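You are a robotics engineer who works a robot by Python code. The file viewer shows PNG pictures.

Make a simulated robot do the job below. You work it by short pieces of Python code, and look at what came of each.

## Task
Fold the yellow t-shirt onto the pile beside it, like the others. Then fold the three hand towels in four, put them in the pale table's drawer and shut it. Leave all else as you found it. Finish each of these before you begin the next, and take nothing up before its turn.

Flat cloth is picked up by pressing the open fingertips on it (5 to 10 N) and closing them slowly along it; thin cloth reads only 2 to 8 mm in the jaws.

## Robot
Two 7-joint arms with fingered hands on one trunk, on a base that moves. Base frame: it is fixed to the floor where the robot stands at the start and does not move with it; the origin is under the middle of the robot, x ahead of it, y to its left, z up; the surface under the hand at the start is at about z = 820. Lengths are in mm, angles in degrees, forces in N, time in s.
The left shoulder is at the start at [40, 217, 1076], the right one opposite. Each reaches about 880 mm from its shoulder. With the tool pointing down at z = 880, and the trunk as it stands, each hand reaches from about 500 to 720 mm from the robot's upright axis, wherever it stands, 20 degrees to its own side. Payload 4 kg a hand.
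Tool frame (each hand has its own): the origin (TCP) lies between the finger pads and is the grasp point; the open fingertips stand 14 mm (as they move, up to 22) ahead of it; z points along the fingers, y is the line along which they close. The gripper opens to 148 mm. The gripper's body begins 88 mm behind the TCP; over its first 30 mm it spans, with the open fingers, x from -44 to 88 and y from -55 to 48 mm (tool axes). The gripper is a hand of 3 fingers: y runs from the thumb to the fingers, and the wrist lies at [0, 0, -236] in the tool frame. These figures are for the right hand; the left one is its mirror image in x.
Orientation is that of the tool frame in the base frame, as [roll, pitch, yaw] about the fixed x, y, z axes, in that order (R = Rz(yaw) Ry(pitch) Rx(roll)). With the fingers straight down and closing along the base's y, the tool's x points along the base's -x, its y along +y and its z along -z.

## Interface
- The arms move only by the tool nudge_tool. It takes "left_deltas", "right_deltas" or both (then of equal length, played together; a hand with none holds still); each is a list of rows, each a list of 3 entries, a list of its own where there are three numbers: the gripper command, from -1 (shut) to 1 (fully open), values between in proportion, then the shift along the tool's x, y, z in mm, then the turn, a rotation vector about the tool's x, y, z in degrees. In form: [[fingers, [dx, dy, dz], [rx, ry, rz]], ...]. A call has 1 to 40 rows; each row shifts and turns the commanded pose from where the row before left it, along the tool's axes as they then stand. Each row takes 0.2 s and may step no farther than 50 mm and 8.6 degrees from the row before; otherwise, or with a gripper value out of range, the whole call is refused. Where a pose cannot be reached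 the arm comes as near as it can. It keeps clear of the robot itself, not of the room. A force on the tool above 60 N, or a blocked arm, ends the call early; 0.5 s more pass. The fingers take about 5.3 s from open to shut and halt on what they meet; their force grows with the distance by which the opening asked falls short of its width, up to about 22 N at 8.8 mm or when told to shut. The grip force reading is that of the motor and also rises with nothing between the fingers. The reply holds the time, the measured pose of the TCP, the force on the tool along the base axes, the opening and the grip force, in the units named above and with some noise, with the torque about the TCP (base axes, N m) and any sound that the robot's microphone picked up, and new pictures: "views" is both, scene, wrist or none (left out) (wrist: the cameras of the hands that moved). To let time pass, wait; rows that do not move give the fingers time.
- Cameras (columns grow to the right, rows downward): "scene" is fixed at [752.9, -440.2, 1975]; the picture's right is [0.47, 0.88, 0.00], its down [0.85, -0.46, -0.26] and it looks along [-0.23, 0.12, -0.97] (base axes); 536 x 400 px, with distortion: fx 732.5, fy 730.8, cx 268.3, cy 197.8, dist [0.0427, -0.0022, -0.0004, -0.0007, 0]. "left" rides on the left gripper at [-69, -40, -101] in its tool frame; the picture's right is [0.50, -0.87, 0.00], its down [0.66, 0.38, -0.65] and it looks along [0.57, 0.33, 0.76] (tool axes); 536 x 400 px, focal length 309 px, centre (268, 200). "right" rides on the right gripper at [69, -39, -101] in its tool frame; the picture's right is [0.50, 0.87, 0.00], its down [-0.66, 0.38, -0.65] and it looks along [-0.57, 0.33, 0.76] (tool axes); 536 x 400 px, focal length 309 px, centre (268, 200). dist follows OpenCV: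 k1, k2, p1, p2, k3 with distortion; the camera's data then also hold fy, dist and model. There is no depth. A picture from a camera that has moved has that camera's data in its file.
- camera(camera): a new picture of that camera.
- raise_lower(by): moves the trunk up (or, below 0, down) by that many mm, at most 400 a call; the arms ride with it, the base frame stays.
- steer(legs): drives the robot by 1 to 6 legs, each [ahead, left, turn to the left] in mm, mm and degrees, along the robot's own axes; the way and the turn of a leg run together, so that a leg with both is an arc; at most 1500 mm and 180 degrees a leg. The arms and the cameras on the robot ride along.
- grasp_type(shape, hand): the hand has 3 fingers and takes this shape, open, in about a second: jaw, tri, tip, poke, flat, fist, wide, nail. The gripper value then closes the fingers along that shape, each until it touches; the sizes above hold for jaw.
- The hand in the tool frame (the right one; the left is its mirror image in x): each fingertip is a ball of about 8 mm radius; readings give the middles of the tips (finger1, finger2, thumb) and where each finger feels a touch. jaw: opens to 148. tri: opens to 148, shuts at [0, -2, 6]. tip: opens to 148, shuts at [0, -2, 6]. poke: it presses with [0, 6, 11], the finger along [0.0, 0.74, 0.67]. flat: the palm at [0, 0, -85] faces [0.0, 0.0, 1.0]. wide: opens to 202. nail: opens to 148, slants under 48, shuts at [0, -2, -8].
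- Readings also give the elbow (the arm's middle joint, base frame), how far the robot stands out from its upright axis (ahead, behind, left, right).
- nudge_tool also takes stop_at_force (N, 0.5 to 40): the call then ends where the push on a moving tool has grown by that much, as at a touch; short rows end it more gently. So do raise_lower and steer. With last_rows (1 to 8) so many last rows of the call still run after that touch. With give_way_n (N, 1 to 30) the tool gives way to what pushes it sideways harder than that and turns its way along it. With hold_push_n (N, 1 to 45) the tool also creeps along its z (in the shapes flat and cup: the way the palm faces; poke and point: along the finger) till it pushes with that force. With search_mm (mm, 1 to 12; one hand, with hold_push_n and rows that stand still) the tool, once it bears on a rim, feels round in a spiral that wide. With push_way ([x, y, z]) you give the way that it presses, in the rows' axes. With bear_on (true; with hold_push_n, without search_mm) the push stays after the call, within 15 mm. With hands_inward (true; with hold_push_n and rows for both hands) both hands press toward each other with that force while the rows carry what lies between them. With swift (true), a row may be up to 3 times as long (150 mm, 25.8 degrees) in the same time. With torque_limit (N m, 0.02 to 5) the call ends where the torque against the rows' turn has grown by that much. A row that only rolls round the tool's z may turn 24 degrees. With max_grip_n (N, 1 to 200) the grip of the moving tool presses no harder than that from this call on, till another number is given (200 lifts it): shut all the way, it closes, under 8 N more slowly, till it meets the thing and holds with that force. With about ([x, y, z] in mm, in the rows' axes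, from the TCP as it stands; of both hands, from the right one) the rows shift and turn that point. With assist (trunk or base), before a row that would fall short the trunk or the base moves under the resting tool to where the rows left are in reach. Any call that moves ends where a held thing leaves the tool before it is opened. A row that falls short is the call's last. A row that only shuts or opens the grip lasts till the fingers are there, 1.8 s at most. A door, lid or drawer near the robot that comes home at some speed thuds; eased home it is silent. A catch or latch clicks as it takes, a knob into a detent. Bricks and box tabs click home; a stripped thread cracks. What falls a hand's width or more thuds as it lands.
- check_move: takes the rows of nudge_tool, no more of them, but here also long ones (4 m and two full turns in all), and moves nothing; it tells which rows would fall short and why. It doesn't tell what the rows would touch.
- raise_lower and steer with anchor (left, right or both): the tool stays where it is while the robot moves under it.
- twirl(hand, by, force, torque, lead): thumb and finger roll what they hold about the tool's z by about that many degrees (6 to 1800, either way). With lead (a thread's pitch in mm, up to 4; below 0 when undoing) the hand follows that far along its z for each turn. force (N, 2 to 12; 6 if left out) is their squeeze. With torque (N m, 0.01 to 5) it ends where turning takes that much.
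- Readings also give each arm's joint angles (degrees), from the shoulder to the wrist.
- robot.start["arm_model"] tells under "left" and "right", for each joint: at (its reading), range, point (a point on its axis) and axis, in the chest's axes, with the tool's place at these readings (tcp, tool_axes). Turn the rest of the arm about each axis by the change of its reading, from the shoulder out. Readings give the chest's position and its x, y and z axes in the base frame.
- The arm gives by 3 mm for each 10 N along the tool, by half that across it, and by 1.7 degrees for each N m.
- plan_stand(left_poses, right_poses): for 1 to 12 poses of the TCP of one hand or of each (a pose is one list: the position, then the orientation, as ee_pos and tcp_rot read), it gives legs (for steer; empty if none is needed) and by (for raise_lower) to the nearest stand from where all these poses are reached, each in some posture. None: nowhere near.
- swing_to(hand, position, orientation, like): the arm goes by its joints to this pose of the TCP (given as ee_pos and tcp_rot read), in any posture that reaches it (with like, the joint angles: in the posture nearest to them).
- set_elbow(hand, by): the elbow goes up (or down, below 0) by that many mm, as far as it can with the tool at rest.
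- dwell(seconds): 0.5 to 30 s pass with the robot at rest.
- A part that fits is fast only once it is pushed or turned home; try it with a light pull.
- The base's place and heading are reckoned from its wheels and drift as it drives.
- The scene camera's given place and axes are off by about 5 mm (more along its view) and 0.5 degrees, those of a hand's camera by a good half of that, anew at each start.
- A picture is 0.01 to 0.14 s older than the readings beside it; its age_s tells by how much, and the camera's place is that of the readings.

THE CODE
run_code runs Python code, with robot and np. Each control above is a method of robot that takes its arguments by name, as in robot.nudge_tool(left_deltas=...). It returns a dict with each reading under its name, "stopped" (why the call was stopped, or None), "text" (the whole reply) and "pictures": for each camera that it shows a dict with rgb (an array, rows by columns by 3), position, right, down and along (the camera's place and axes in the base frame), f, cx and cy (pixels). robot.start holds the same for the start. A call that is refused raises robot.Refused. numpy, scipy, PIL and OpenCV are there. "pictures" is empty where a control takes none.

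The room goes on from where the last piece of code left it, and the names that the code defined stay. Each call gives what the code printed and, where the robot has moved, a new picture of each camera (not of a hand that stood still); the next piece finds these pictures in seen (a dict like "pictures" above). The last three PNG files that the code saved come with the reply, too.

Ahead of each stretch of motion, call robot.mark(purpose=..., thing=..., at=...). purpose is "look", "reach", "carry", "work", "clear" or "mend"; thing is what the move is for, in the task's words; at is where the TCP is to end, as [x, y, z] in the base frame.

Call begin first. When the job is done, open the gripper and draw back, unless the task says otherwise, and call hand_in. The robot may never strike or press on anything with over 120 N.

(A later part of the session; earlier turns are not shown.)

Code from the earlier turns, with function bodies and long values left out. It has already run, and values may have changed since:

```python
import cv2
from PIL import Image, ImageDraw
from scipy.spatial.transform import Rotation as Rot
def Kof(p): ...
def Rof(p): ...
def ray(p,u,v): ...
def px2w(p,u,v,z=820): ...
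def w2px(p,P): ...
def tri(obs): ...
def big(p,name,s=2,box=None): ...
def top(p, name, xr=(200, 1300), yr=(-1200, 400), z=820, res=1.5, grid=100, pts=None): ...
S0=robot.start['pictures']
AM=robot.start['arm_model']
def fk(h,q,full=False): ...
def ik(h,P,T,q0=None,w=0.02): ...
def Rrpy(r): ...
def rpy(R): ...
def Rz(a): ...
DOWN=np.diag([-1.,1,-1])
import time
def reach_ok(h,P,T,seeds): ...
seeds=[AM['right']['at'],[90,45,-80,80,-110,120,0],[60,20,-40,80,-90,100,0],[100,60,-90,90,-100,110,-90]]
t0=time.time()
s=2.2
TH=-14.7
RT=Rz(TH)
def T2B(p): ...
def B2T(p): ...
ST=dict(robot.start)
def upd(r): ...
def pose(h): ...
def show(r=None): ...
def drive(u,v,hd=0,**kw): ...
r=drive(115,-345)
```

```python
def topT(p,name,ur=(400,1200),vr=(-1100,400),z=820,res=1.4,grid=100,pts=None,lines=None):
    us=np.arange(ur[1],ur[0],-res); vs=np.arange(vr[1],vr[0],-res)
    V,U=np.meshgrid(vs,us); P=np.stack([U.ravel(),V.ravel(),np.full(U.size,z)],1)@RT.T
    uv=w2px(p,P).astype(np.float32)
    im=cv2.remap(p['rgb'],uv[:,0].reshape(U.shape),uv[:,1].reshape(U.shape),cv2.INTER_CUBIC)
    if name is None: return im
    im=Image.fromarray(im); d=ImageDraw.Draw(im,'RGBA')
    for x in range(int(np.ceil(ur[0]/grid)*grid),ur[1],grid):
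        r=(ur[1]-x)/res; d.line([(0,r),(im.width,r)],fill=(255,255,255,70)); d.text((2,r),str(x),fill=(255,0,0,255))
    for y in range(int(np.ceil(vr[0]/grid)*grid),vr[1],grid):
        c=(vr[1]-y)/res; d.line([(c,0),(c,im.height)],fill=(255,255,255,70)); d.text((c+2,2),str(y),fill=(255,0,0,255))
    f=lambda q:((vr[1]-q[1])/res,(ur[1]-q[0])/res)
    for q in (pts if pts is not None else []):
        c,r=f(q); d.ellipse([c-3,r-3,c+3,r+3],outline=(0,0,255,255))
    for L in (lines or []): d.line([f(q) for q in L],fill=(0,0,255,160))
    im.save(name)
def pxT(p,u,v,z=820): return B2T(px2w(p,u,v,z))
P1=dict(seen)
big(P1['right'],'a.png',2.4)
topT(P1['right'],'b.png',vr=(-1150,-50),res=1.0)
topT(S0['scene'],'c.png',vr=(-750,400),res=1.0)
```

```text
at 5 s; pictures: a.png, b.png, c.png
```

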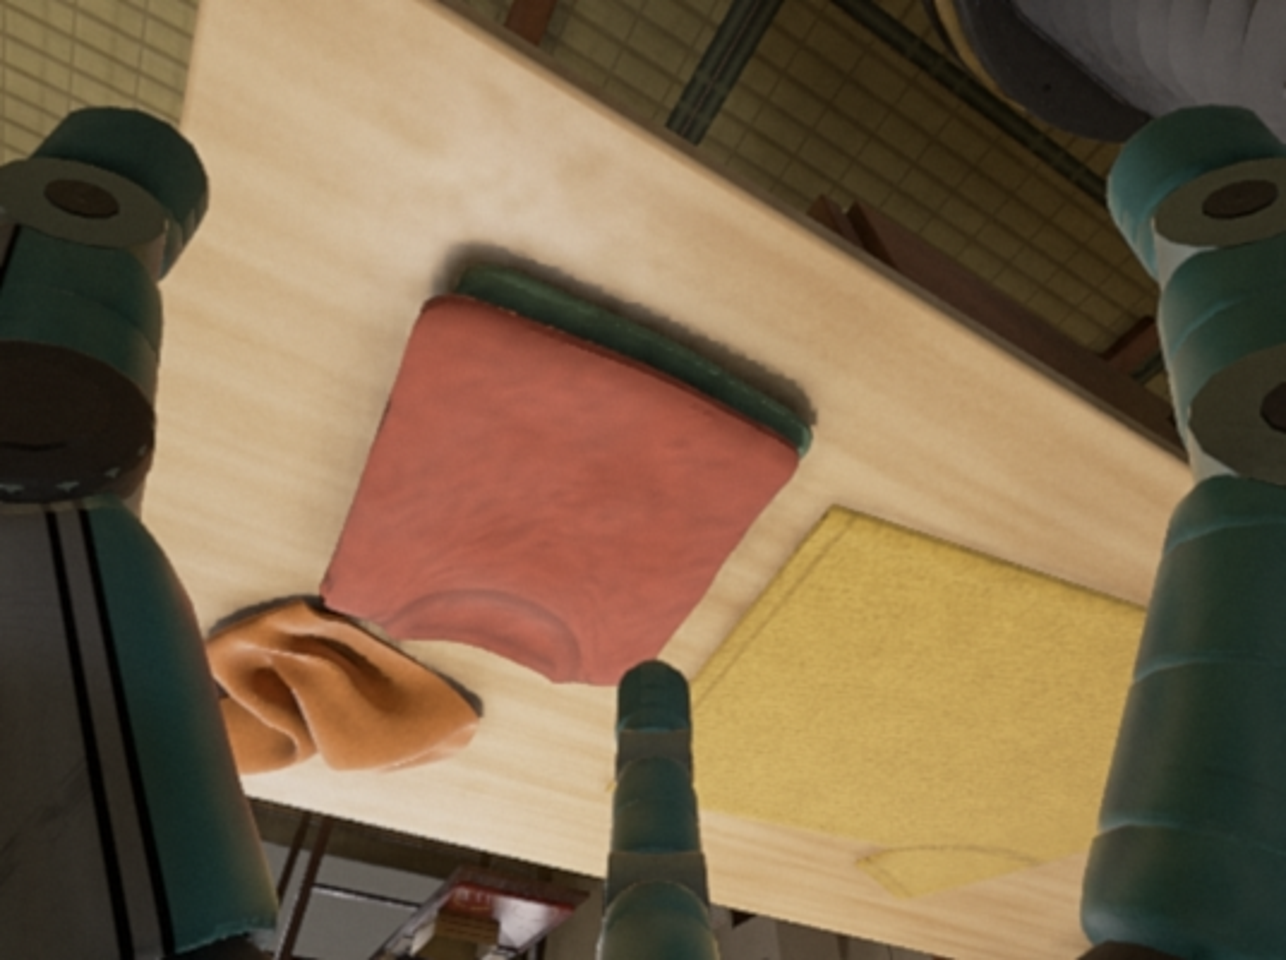

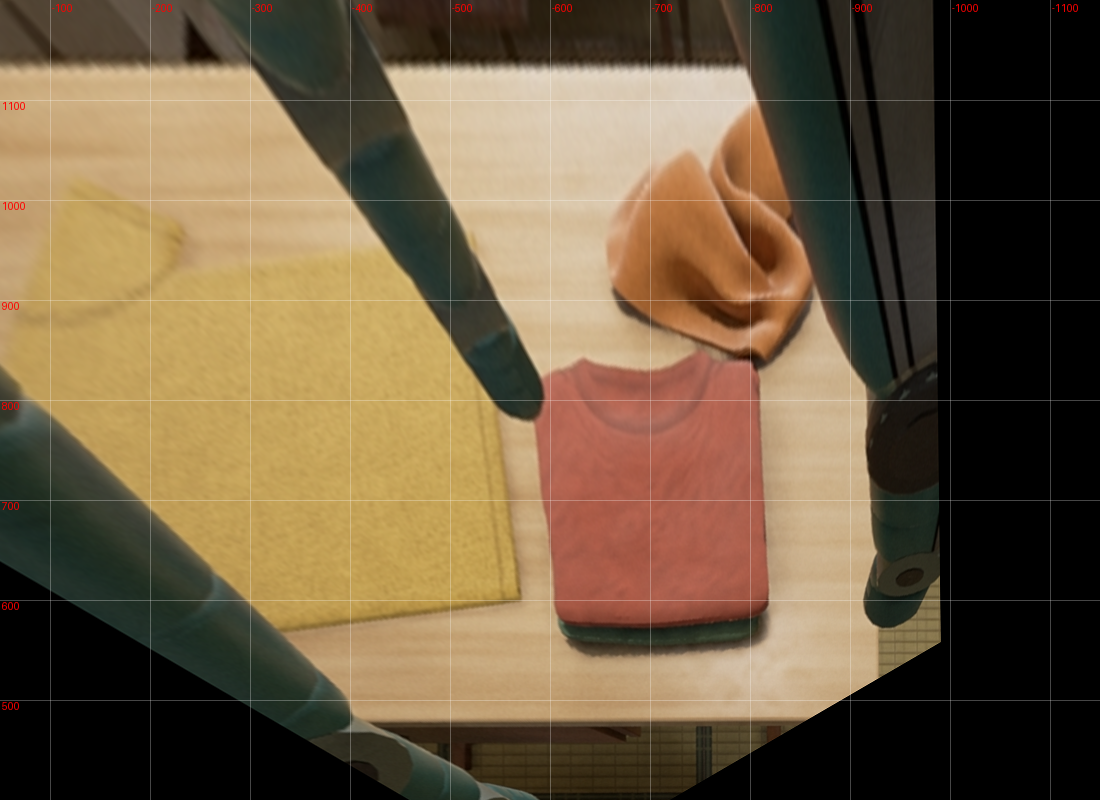

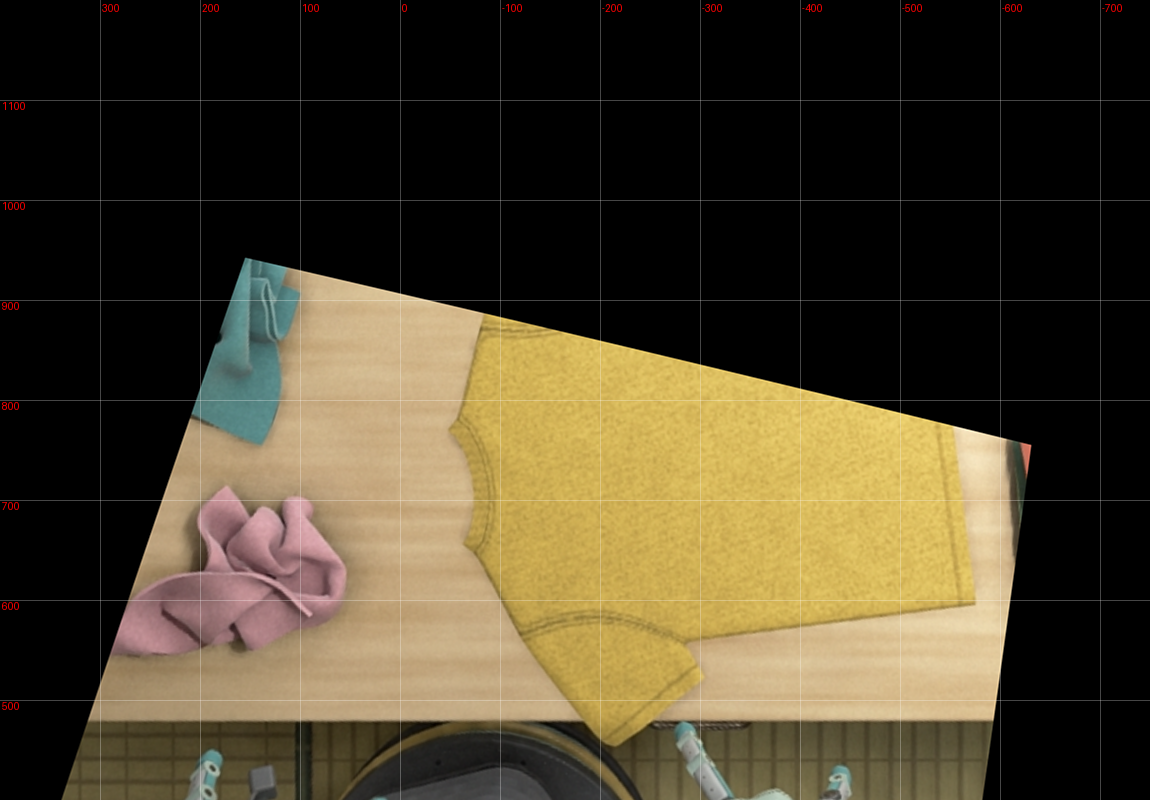

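```python
from scipy.interpolate import PchipInterpolator
from scipy.spatial.transform import Slerp
def ori(ydir,tilt=0,tdir=0):
    """tool down, fingers' side toward ydir (table frame); z leaned by tilt toward azimuth tdir"""
    R=Rz(ydir-90)@DOWN
    ax=np.array([np.sin(np.radians(tdir)),-np.cos(np.radians(tdir)),0])
    return Rot.from_rotvec(ax*np.radians(tilt)).as_matrix()@R
def poseT(h):
    P,R=pose(h); return B2T(P),RT.T@R
G={'left':1.0,'right':1.0}
def g_of(mm): return float(np.clip(mm/74-1,-1,1))
def ease(n,a=0.25):
    t=(np.arange(n)+.5)/n; v=np.minimum(1,np.minimum(t,1-t)/a+0.15); s=np.cumsum(v); return s/s[-1]
def build(wps,speed=40,rspeed=7.5,n=None,start=None,minseg=None):
    """wps: {hand:[(P,R or None,g or None),...]} equal lengths, table frame -> rows"""
    H=list(wps); K=len(wps[H[0]]); D={}
    for h in H:
        P,R=start[h][:2] if start and h in start else poseT(h)
        Ps=[P];Rs=[R];gs=[start[h][2] if start and h in start and len(start[h])>2 else G[h]]
        for w in wps[h]:
            w=list(w)+[None]*(3-len(w))
            Ps.append(np.array(w[0],float) if w[0] is not None else Ps[-1]); Rs.append(w[1] if w[1] is not None else Rs[-1]); gs.append(w[2] if w[2] is not None else gs[-1])
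        D[h]=(np.array(Ps),Rs,gs)
    seg=np.array([max([max(np.linalg.norm(D[h][0][k+1]-D[h][0][k])/speed,np.degrees(Rot.from_matrix(D[h][1][k].T@D[h][1][k+1]).magnitude())/rspeed) for h in H]+[0.05 if minseg is None else max(.05,minseg[k])]) for k in range(K)])
    T=np.r_[0,np.cumsum(seg)]
    N=n or max(2,int(np.ceil(T[-1]*1.2)))
    while True:
        ts=np.clip(ease(N)*T[-1],0,T[-1]); out={};ok=True; ends={}
        for h in H:
            Ps,Rs,gs=D[h]
            if K>1:
                from scipy.interpolate import CubicHermiteSpline
                dP=PchipInterpolator(T,Ps).derivative()(T); dP[0]=(Ps[1]-Ps[0])/seg[0]; dP[-1]=(Ps[-1]-Ps[-2])/seg[-1]
                pp=CubicHermiteSpline(T,Ps,dP)(ts)
            else: pp=Ps[0]+np.outer(ts/T[-1],Ps[1]-Ps[0])
            rr=Slerp(T,Rot.from_matrix(np.array(Rs)))(ts).as_matrix()
            p,R=Ps[0],Rs[0]; rows=[]
            for i in range(N):
                d=R.T@(pp[i]-p); rv=np.degrees(Rot.from_matrix(R.T@rr[i]).as_rotvec())
                if np.linalg.norm(d)>49.5 or np.linalg.norm(rv)>8.5: ok=False
                k=min(K,int(np.searchsorted(T,ts[i]-1e-9))); k=max(k,1)
                rows.append([float(gs[k]),[float(x) for x in d],[float(x) for x in rv]]); p,R=pp[i],rr[i]
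            out[h]=rows
        if ok: return out
        N+=1
def chk(wps,**kw):
    rows=build(wps,**kw); N=len(next(iter(rows.values())))
    if N>40:
        rows=build(wps,**{**kw,'n':40}) 
        if len(next(iter(rows.values())))>40: print('too long',N); return
    r=robot.check_move(**{h+'_deltas':v for h,v in rows.items()})
    print(N,'rows:', '\n'.join(l for l in r['text'].split('\n') if 'fingertips at' not in l))
    return 'every row is in reach' in r['text']
def run(rows,**kw):
    N=len(next(iter(rows.values())))
    parts=int(np.ceil(N/40)); L=int(np.ceil(N/parts))
    for i in range(0,N,L):
        r=upd(robot.nudge_tool(**{h+'_deltas':v[i:i+L] for h,v in rows.items()},**kw))
        for h in rows: G[h]=rows[h][min(N,i+L)-1][0]
        if r['stopped']: print('STOPPED',r['stopped']); break
    return r
def go(wps,speed=40,rspeed=7.5,n=None,minseg=None,**kw):
    return run(build(wps,speed,rspeed,n,minseg=minseg),**kw)
def mark(p,t,at): robot.mark(purpose=p,thing=t,at=[float(round(x)) for x in T2B(at)])
for yl in (20,0,-45):
  for yr in (45,):
    print(yl,yr)
    chk({'left':[((520,-235,900),ori(yl)),((520,-235,836),),((415,-205,885),),((520,-205,950),),((650,-205,845),)],
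         'right':[((620,-545,900),ori(yr)),((620,-545,836),),((477,-525,885),),((520,-525,900),),((585,-525,845),)]},speed=49,rspeed=8.4)
topT(P1['left'],'a.png',ur=(400,900),vr=(-600,100),res=.8)
```

```text
20 45
33 rows: every row is in reach
0 45
37 rows: every row is in reach
-45 45
too long 46
at 5 s; pictures: scene, a.png
```

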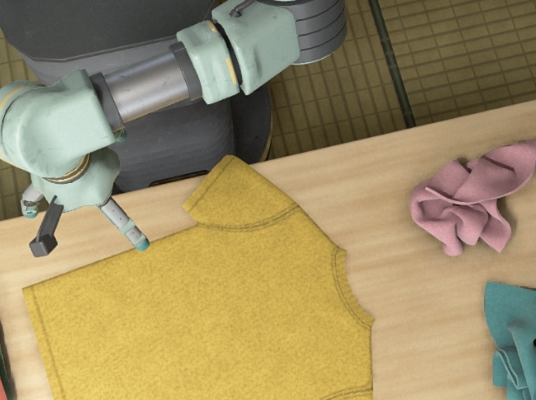

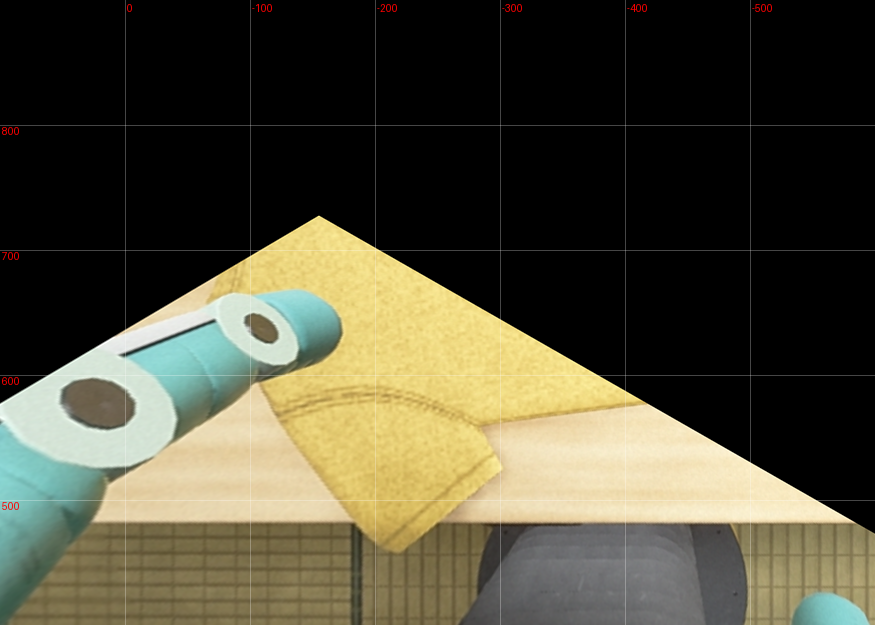

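```python
TIPS=[]
def tips(h):
    t=np.array(ST[h+'_fingertips']); TIPS.append((G[h],ST[h+'_opening'],t)); return t
mark('reach','yellow t-shirt',(519,-240,838))
r=go({'left':[((525,-245,990),ori(30),g_of(50))],'right':[((610,-545,985),ori(10),g_of(50))]},speed=28,rspeed=7)
show(r); print(tips('left'),tips('right'))
```

```text
t 8.9 robot uv [ 115.9 -337.1] hd 0.3 chest z 1148.5
left uvz [ 524.3 -244.9  991.4] ydir 30.2 z [-0.0, -0.0, -1.0] open 50.6 gf 0.1 F [0.  0.2 0. ] q [110, 28, -100, 117, -104, 98, -94]
right uvz [ 609.6 -544.8  986.7] ydir 9.9 z [-0.0, -0.0, -1.0] open 49.0 gf 0.1 F [-0.3 -0.3  0.6] q [83, 39, -64, 103, -150, 146, 174]
[[-28.2  15.4   6.1]
 [ 28.2  15.7   6.3]
 [ -0.4 -32.6   5.7]] [[ 28.3  15.5   5.9]
 [-27.9  16.1   6.3]
 [  0.3 -33.9   5.8]]
at 9 s; pictures: scene, right, left
```

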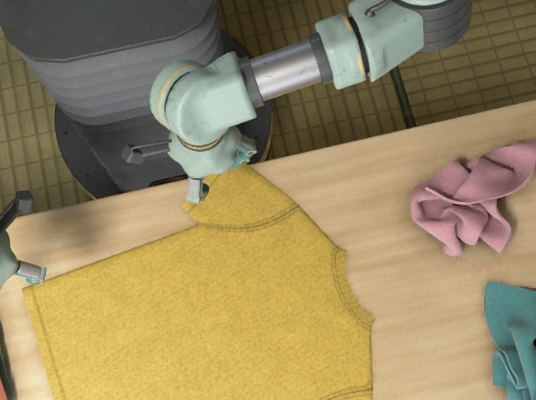

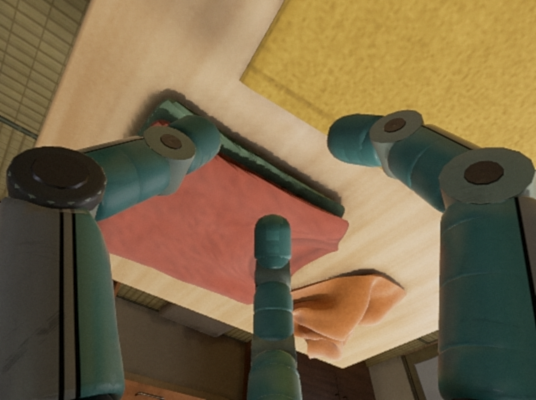

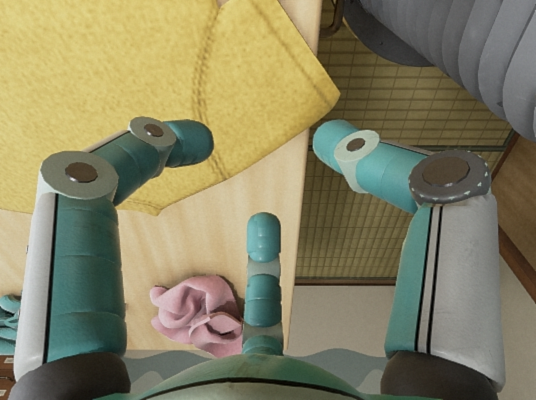

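```python
P2=dict(seen)
big(P2['right'],'a.png',2.4)
topT(P2['right'],'b.png',ur=(450,1150),vr=(-1000,-400),res=.8,z=822)
topT(P2['left'],'c.png',ur=(400,1150),vr=(-400,500),res=1,z=822)
print(pxT(P2['right'],240,81,822))
for yr in (10,25,35):
    chk({'left':[((519,-240,836),),((415,-205,885),),((520,-205,950),),((690,-205,850),ori(30,30,180))],
         'right':[((615,-531,836),ori(yr)),((477,-525,885),),((520,-525,890),),((570,-525,850),ori(yr,30,180))]},speed=49,rspeed=8.4)
```

```text
[ 601.2 -574.1  822. ]
23 rows: left hand would fall short: row 22, 23 (row 22: joint 7 at its end (1 is at the shoulder); short by 9.0 mm and 1.0 degrees; no clear posture reaches the last pose from here; it does with the base 100.0 mm ahead and 0.0 to the left; it does with the tool turned by [6.0, -28.0, -7.0] degrees about the base axes; with assist the robot looks for a place from which the rows are in reach)
right hand would fall short: row 7, 8, 9, 10, 11 (row 7: joint 5, 7 at its end (1 is at the shoulder); short by 9.0 mm and 1.0 degrees; another posture of the arm reaches the last pose; with assist the robot looks for a place from which the rows are in reach)
23 rows: left hand would fall short: row 22, 23 (row 22: joint 7 at its end (1 is at the shoulder); short by 9.0 mm and 1.0 degrees; no clear posture reaches the last pose from here; it does with the base 100.0 mm ahead and 0.0 to the left; it does with the tool turned by [6.0, -28.0, -7.0] degrees about the base axes; with assist the robot looks for a place from which the rows are in reach)
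23 rows: left hand would fall short: row 22, 23 (row 22: joint 7 at its end (1 is at the shoulder); short by 9.0 mm and 1.0 degrees; no clear posture reaches the last pose from here; it does with the base 100.0 mm ahead and 0.0 to the left; it does with the tool turned by [6.0, -28.0, -7.0] degrees about the base axes; with assist the robot looks for a place from which the rows are in reach)
at 9 s; pictures: scene, a.png, b.png, c.png
```

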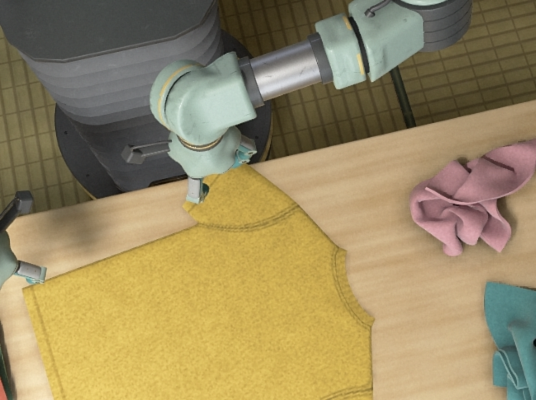

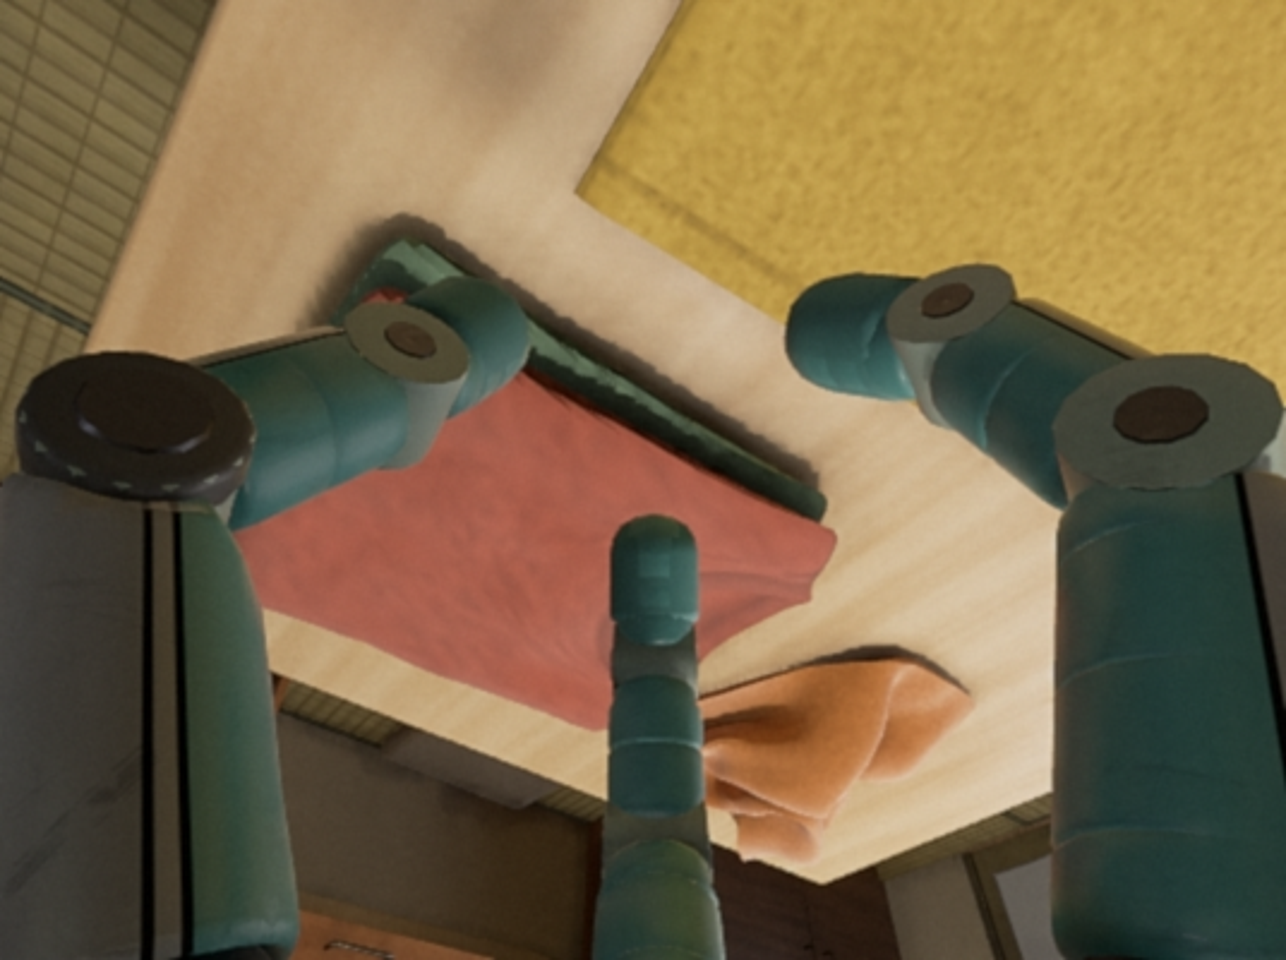

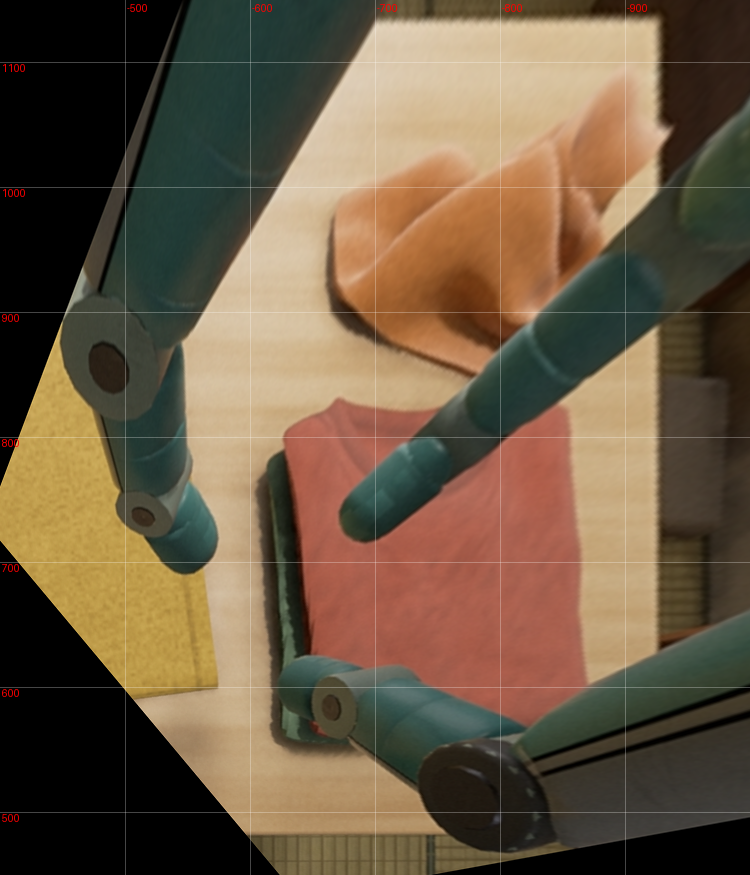

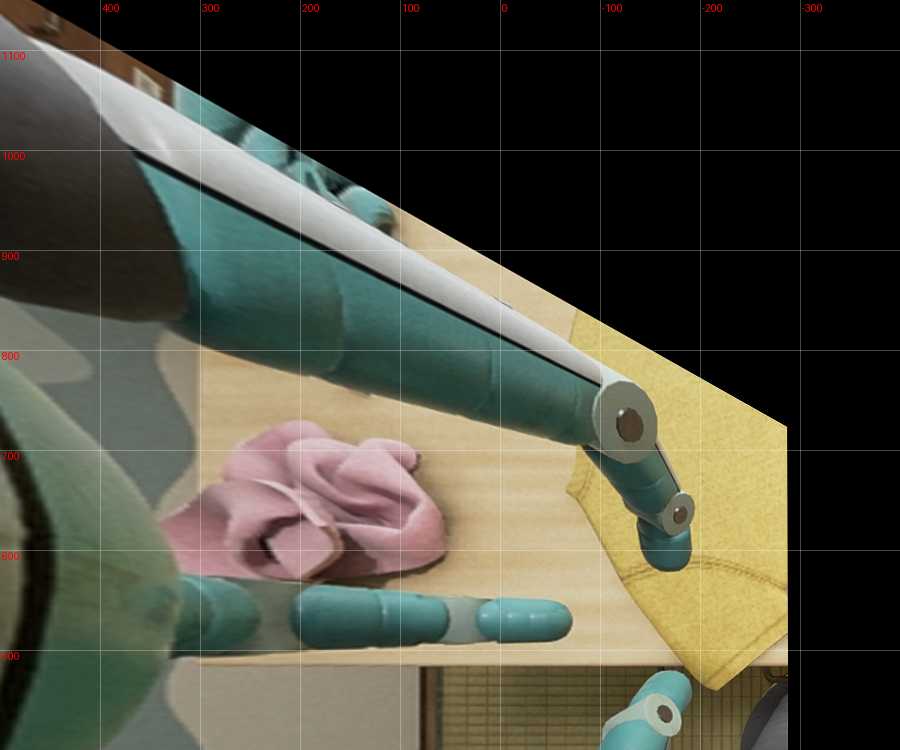

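```python
X,e=tri([(P1['right'],557/2.4,683/2.4),(P2['right'],810/2.4,600/2.4)]); print('collar tip',B2T(X),e)
X,e=tri([(P1['right'],832/2.4,505/2.4),(P2['right'],577/2.4,193/2.4)]); print('hem corner',B2T(X),e)
Z=[0,0,0]
r=go({'left':[((520,-238,900),),((520,-238,843),)],'right':[((617,-535,900),ori(25)),((617,-535,843),)]},speed=28)
show(r)
r=run({h:[[G[h],Z,Z]]*7 for h in('left','right')},hold_push_n=7); print(r['text']); show(r)
```

```text
collar tip [ 799.4 -648.   852.3] [array([-0.4,  0.8]), array([-0.5, -1.1])]
hem corner [ 600.  -572.6  823.4] [array([-0.6,  0.4]), array([-0.6, -1.1])]
t 10.9 robot uv [ 115.9 -337.1] hd 0.3 chest z 1148.9
left uvz [ 520.2 -237.5  842.5] ydir 30.2 z [-0.0, 0.0, -1.0] open 50.6 gf 0.1 F [0.3 0.2 0.2] q [94, 28, -109, 119, -121, 87, -84]
right uvz [ 616.8 -535.4  843.1] ydir 25.1 z [-0.0, -0.0, -1.0] open 49.0 gf 0.2 F [-0.1  0.2  1.6] q [64, 37, -64, 101, -155, 129, 166]
time_s: 12.8
left_ee_pos: [442.9, -362.2, 836.4]
left_tcp_rot: [-180.0, 0.0, 105.5]
left_wrist_force: [0.3, 1.6, 7.4]
left_mean force: [0.13, 0.89, 4.79]
left_ft_torque: [-0.03, 0.0, 0.02]
left_opening: 49.9
left_gripper_force: 0.0
left_shape: jaw
left_fingertips: [[-28.2, 15.4, 6.1], [29.3, 17.2, 5.3], [-0.4, -32.6, 5.7]]
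left_joint angles: [93.4, 27.3, -109.5, 118.4, -121.5, 86.5, -83.7]
left_elbow: [482.9, -99.0, 1160.0]
right_ee_pos: [460.6, -673.6, 836.4]
right_tcp_rot: [180.0, 0.1, 100.4]
right_wrist_force: [-0.3, 0.4, 4.2]
right_mean force: [-0.14, 0.16, 2.13]
right_ft_torque: [0.01, 0.0, 0.01]
right_opening: 49.5
right_gripper_force: 0.0
right_shape: jaw
right_fingertips: [[28.3, 15.5, 5.9], [-27.9, 16.1, 6.3], [0.3, -33.9, 5.8]]
right_joint angles: [63.6, 37.1, -64.0, 100.6, -155.2, 128.1, 165.9]
right_elbow: [235.0, -835.0, 1025.0]
left joints allow a turn about the tool's z of: [100.0, -290.0]
right joints allow a turn about the tool's z of: [10.0, -360.0]
trunk travel left (down, up): [-320.0, 186.0]
robot x, y, heading: [26.6, -355.5, -14.4]
stands out: [560.0, 280.0, 430.0, 490.0]
chest position: [31.5, -353.6, 1148.9]
chest axes: [[0.9684, -0.2494, -0.0036], [0.2494, 0.9684, 0.0003], [0.0034, -0.0012, 1.0]]
t 12.8 robot uv [ 115.9 -337.1] hd 0.3 chest z 1148.9
left uvz [ 520.3 -238.   836.4] ydir 30.2 z [-0.0, -0.0, -1.0] open 49.9 gf 0.0 F [-0.1  1.6  7.4] q [93, 27, -110, 118, -122, 86, -84]
right uvz [ 616.5 -534.7  836.4] ydir 25.1 z [0.0, -0.0, -1.0] open 49.5 gf 0.0 F [-0.4  0.3  4.2] q [64, 37, -64, 101, -155, 128, 166]
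at 13 s; pictures: scene, right, left
```

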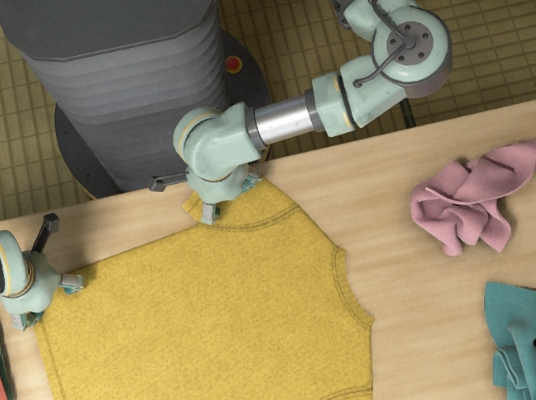

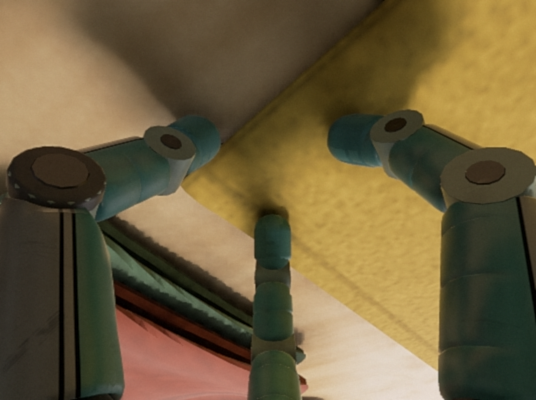

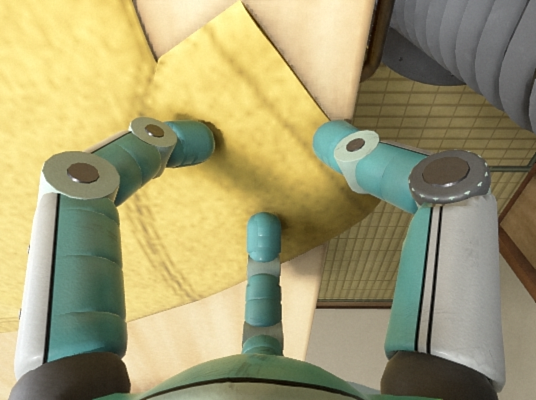

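```python
def pinch(hs,o0=None,push=7,step=6,pre=2):
    o={h:(G[h]+1)*74 for h in hs}; om=max(o.values())
    n=max(1,int(round((om-12)/step)))
    rows={h:[[G[h],Z,Z]]*pre+[[g_of(x),Z,Z] for x in np.linspace(o[h],12,n+1)[1:]]+[[-1,Z,Z]]*2 for h in hs}
    return run(rows,hold_push_n=push)
mark('work','yellow t-shirt',(520,-238,836))
r=pinch(['left','right']); print(r['text']); show(r)
```

```text
time_s: 18.5
left_ee_pos: [442.4, -362.0, 832.8]
left_tcp_rot: [-179.9, 0.1, 105.5]
left_wrist_force: [-0.9, 0.6, 7.4]
left_mean force: [-0.02, 0.16, 6.4]
left_ft_torque: [-0.09, -0.05, 0.01]
left_opening: 16.8
left_gripper_force: 22.0
left_shape: jaw
left_fingertips: [[-6.9, 3.3, 1.3], [7.2, 4.5, 2.1], [0.3, -10.6, 1.8]]
left_joint angles: [92.9, 27.4, -109.7, 118.2, -121.7, 86.1, -83.7]
left_elbow: [483.0, -98.0, 1157.0]
right_ee_pos: [461.0, -673.4, 832.0]
right_tcp_rot: [179.9, 0.0, 100.4]
right_wrist_force: [-0.3, 1.1, 7.5]
right_mean force: [-0.18, 0.45, 5.9]
right_ft_torque: [0.05, -0.11, 0.0]
right_opening: 16.8
right_gripper_force: 22.5
right_shape: jaw
right_fingertips: [[8.3, 5.2, 1.7], [-7.9, 5.0, 2.1], [-0.1, -9.7, 3.8]]
right_touch: [-, -, [-0.1, -11.3, 11.6]]
right_joint angles: [63.1, 37.0, -63.9, 100.3, -155.4, 127.5, 165.9]
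right_elbow: [234.0, -834.0, 1022.0]
left joints allow a turn about the tool's z of: [100.0, -290.0]
right joints allow a turn about the tool's z of: [10.0, -360.0]
trunk travel left (down, up): [-320.0, 186.0]
robot x, y, heading: [26.6, -355.5, -14.4]
stands out: [560.0, 280.0, 430.0, 490.0]
chest position: [31.2, -353.3, 1148.9]
chest axes: [[0.9684, -0.2493, -0.0033], [0.2493, 0.9684, 0.0001], [0.0032, -0.0009, 1.0]]
t 18.5 robot uv [ 115.9 -337.1] hd 0.3 chest z 1148.9
left uvz [ 519.8 -237.9  832.8] ydir 30.2 z [-0.0, -0.0, -1.0] open 16.8 gf 22.0 F [-1.   0.4  7.4] q [93, 27, -110, 118, -122, 86, -84]
right uvz [ 616.8 -534.4  832. ] ydir 25.1 z [0.0, 0.0, -1.0] open 16.8 gf 22.5 F [-0.6  1.   7.5] q [63, 37, -64, 100, -155, 128, 166]
at 19 s; pictures: scene, right, left
```

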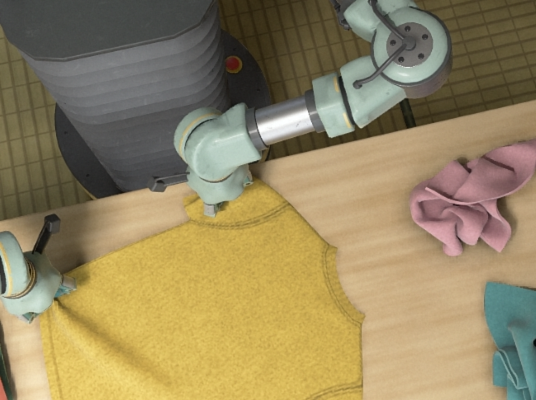

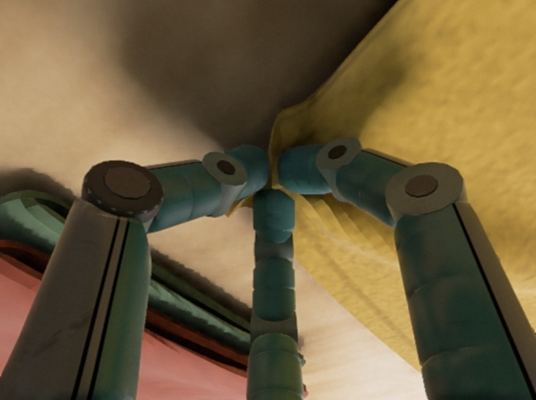

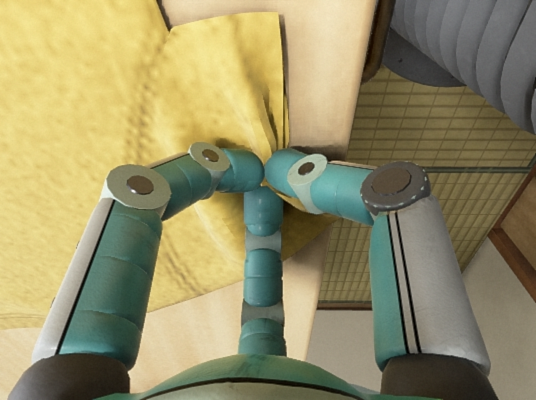

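```python
mark('work','yellow t-shirt',(440,-212,880))
w={'left':[((515,-236,852),),((440,-210,880),)],'right':[((610,-533,850),),((487,-519,872),)]}
if chk(w,speed=16):
    r=go(w,speed=16); show(r)
    sc=robot.camera(camera='scene')['pictures']['scene']
    topT(sc,'a.png',ur=(350,1000),vr=(-700,200),res=.9,z=822)
```

```text
11 rows: right hand would fall short: row 11 (row 11: joint 5, 7 at its end (1 is at the shoulder); short by 7.0 mm and 0.0 degrees; another posture of the arm reaches the last pose; with assist the robot looks for a place from which the rows are in reach)
at 19 s; pictures: scene
```

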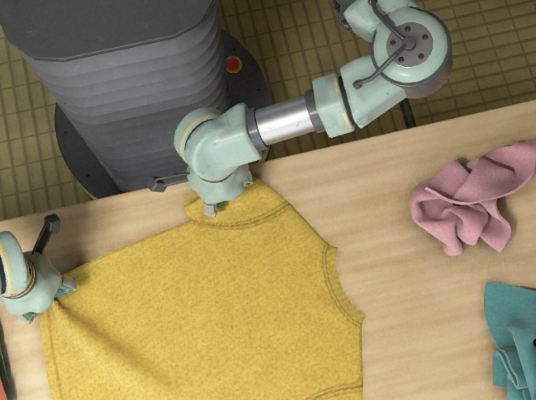

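```python
w={'left':[((515,-236,852),),((440,-210,880),)],'right':[((610,-533,850),),((487,-519,872),ori(35))]}
if chk(w,speed=16):
    r=go(w,speed=16); show(r)
    sc=robot.camera(camera='scene')['pictures']['scene']
    topT(sc,'a.png',ur=(350,1000),vr=(-700,200),res=.9,z=822)
```

```text
11 rows: every row is in reach
t 21.3 robot uv [ 115.9 -337.1] hd 0.3 chest z 1148.8
left uvz [ 440.4 -209.5  877.4] ydir 30.2 z [-0.0, -0.0, -1.0] open 14.3 gf 22.0 F [ 0.4 -0.1  0.1] q [98, 33, -108, 138, -123, 91, -72]
right uvz [ 486.6 -519.2  868.8] ydir 35.0 z [-0.0, -0.0, -1.0] open 15.4 gf 22.2 F [0.1 0.7 0.8] q [62, 43, -63, 131, -154, 139, 174]
at 22 s; pictures: scene, right, left, a.png
```

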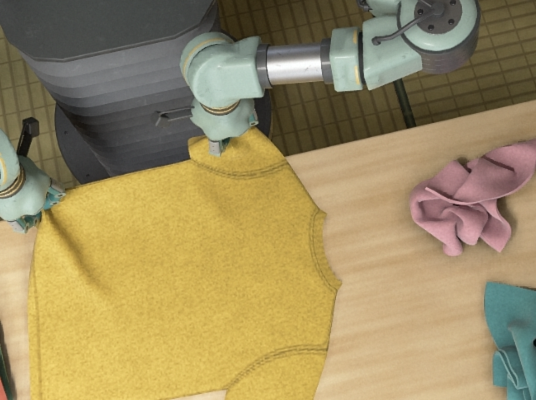

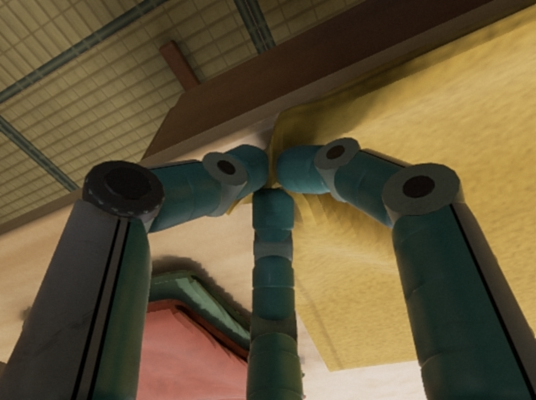

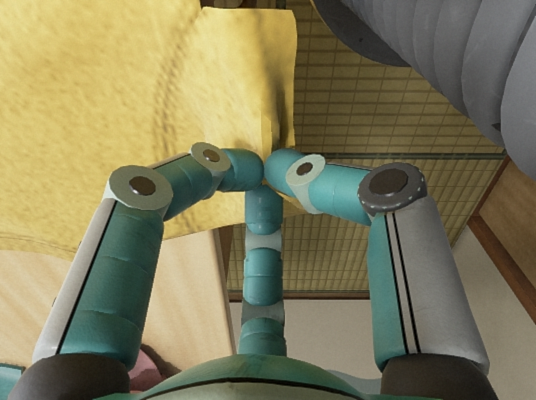

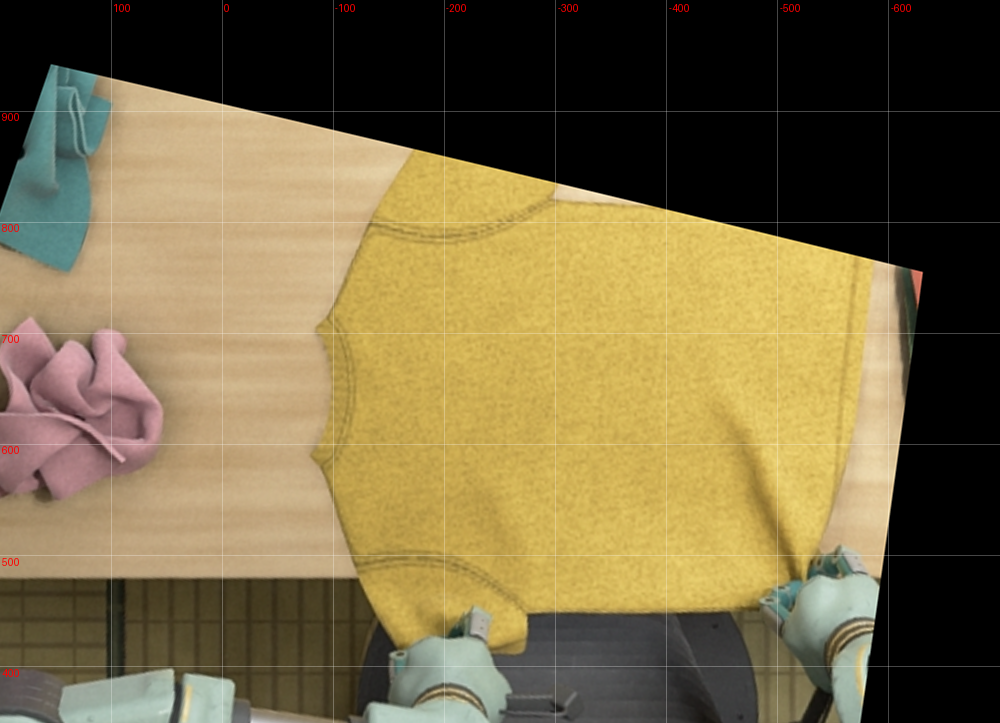

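```python
P3=dict(seen)
print('far hem',pxT(P3['right'],330,371,822))
for n,(a,b) in dict(nr=(425,300),nl=(799,455),fr=(323,597),collarL=(557,683),collarR=(380,630),fl=(620,685)).items():
    print(n,pxT(P1['right'],a/2.4,b/2.4,850))
for n,(a,b) in dict(fl=(836,540),fr=(598,730),nl=(372,292),side=(263,610)).items():
    print(n,pxT(P2['right'],a/2.4,b/2.4,850))
topT(P1['right'],'a.png',ur=(500,900),vr=(-900,-550),res=.5,z=850,grid=50)
def q_of(h,P,R,q0=None,cz=None,base=None):
    C=np.array(ST['chest position'],float); A=np.array(ST['chest axes'],float).T
    if base is not None:
        A=Rz(TH+base[2]); C=np.r_[T2B([base[0],base[1],0])[:2]+(A@[4.5,0,0])[:2],C[2]]
    if cz: C[2]=cz
    q,e,a=ik(h,A.T@(T2B(P)-C),A.T@RT@R,ST[h+'_joint angles'] if q0 is None else q0,w=0.01)
    el=B2T(A@fk(h,q,True)[2][3]+C)
    return q,e,a,el
for q0 in (None,[100,45,-100,130,-120,95,140]):
    print(q_of('right',(480,-517,875),ori(35),q0))
```

```text
far hem [ 809.3 -588.8  822. ]
nr [ 576.9 -817.1  850. ]
nl [ 564.4 -628.7  850. ]
fr [ 790.4 -804.5  850. ]
collarL [ 800.4 -647.   850. ]
collarR [ 804.1 -766.1  850. ]
fl [ 781.4 -609.5  850. ]
fl [ 781.  -614.6  850. ]
fr [ 796.8 -812.9  850. ]
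nl [ 562.3 -637.6  850. ]
side [ 599.5 -831.8  850. ]
(array([  59.5,   42. ,  -59.5,  132. , -158.6,  144.2,  170. ]), np.float64(3.005092499579572e-05), np.float64(0.0), array([ 415.1, -772. , 1016.7]))
(array([  59.5,   42. ,  -59.5,  132. , -158.6,  144.2,  170. ]), np.float64(0.00293370190191863), np.float64(0.000633737032691912), array([ 415.1, -772. , 1016.7]))
at 22 s; pictures: a.png
```

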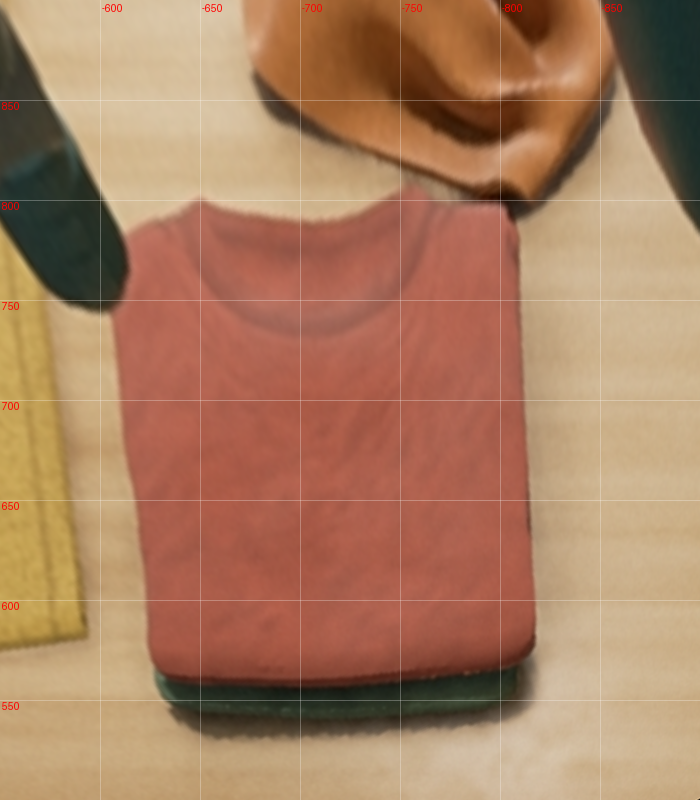

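```python
def scene(name='a.png',ur=(400,950),vr=(-700,200),res=.9,z=822,**kw):
    global sc
    sc=robot.camera(camera='scene')['pictures']['scene']; topT(sc,name,ur=ur,vr=vr,res=res,z=z,**kw); return sc
mark('work','yellow t-shirt',(415,-205,905))
w={'left':[((412,-207,905),)],'right':[((472,-518,878),ori(42))]}
if chk(w,speed=14):
    r=go(w,speed=14); show(r); scene()
```

```text
4 rows: every row is in reach
t 23.0 robot uv [ 115.9 -337.1] hd 0.3 chest z 1148.8
left uvz [ 412.2 -206.5  904.7] ydir 30.2 z [-0.0, -0.0, -1.0] open 14.3 gf 22.2 F [ 0.4 -0.6  0. ] q [100, 33, -104, 144, -120, 93, -68]
right uvz [ 472.  -518.6  878. ] ydir 41.9 z [0.0, -0.0, -1.0] open 15.4 gf 22.3 F [-0.1  0.2  0.5] q [63, 43, -64, 135, -153, 139, 171]
at 23 s; pictures: scene, right, left, a.png
```

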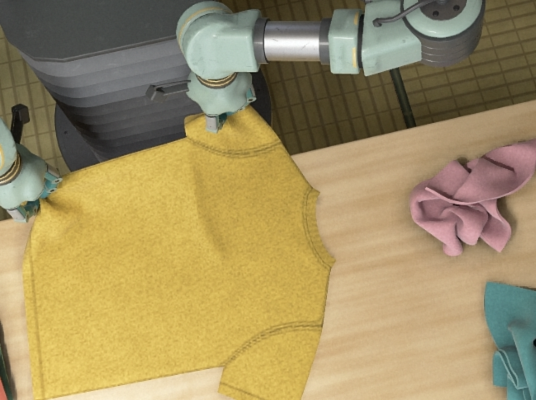

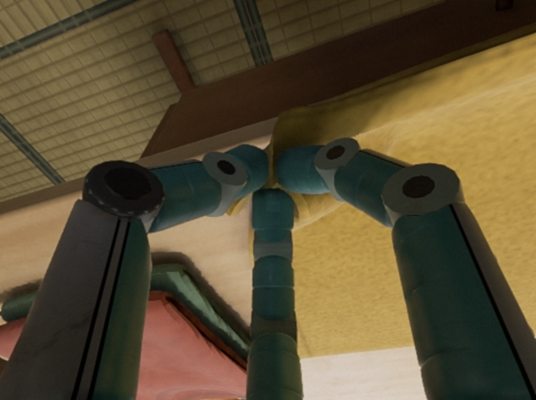

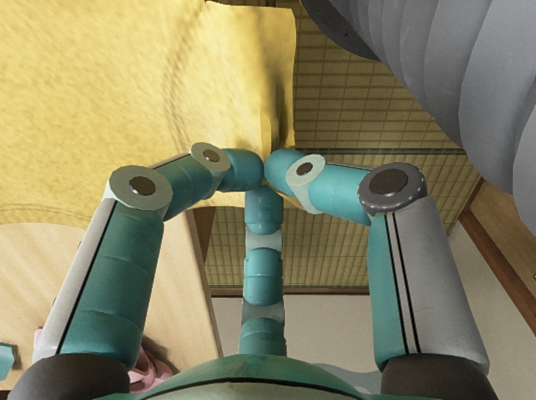

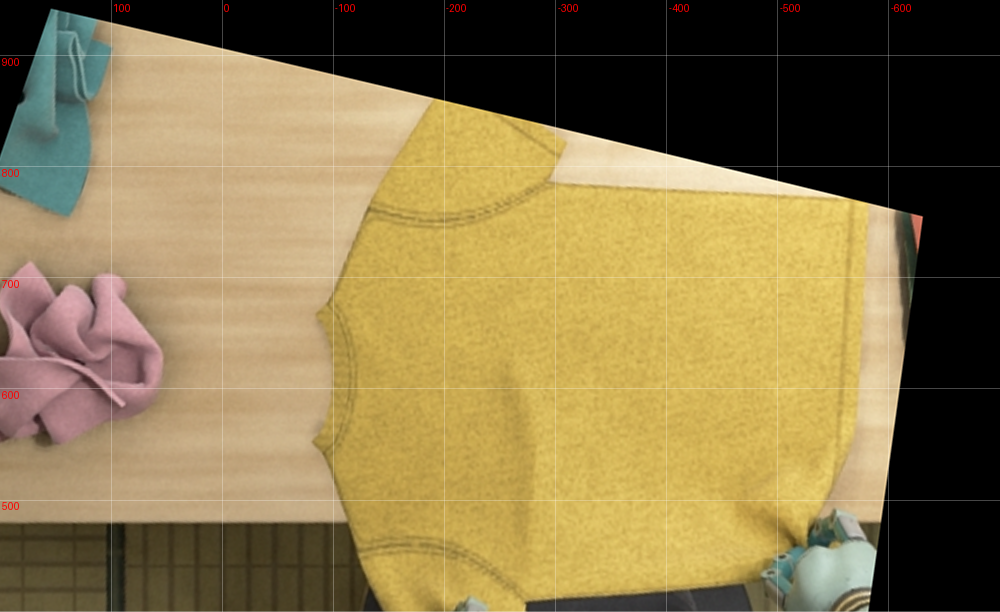

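```python
mark('work','yellow t-shirt',(610,-219,850))
w={'left':[((450,-210,925),),((505,-214,935),ori(30,5,180)),((570,-217,905),ori(30,12,180)),((608,-219,855),ori(30,15,180))],
   'right':[((482,-520,882),),((497,-521,882),ori(38,8,180)),((521,-522,868),ori(35,16,180)),((540,-523,850),ori(30,22,180))]}
if chk(w,speed=18):
    r=go(w,speed=18); show(r); scene()
```

```text
16 rows: every row is in reach
t 26.8 robot uv [ 115.9 -337.1] hd 0.3 chest z 1148.9
left uvz [ 608.  -220.   855.8] ydir 30.7 z [-0.25, 0.0, -0.97] open 14.3 gf 21.8 F [0.1 0.7 0.3] q [95, 22, -110, 84, -100, 96, -122]
right uvz [ 540.5 -523.3  849.9] ydir 32.2 z [-0.37, -0.0, -0.93] open 15.4 gf 22.0 F [-1.8  0.8  2.3] q [68, 36, -70, 98, -143, 141, 157]
at 27 s; pictures: scene, right, left, a.png
```

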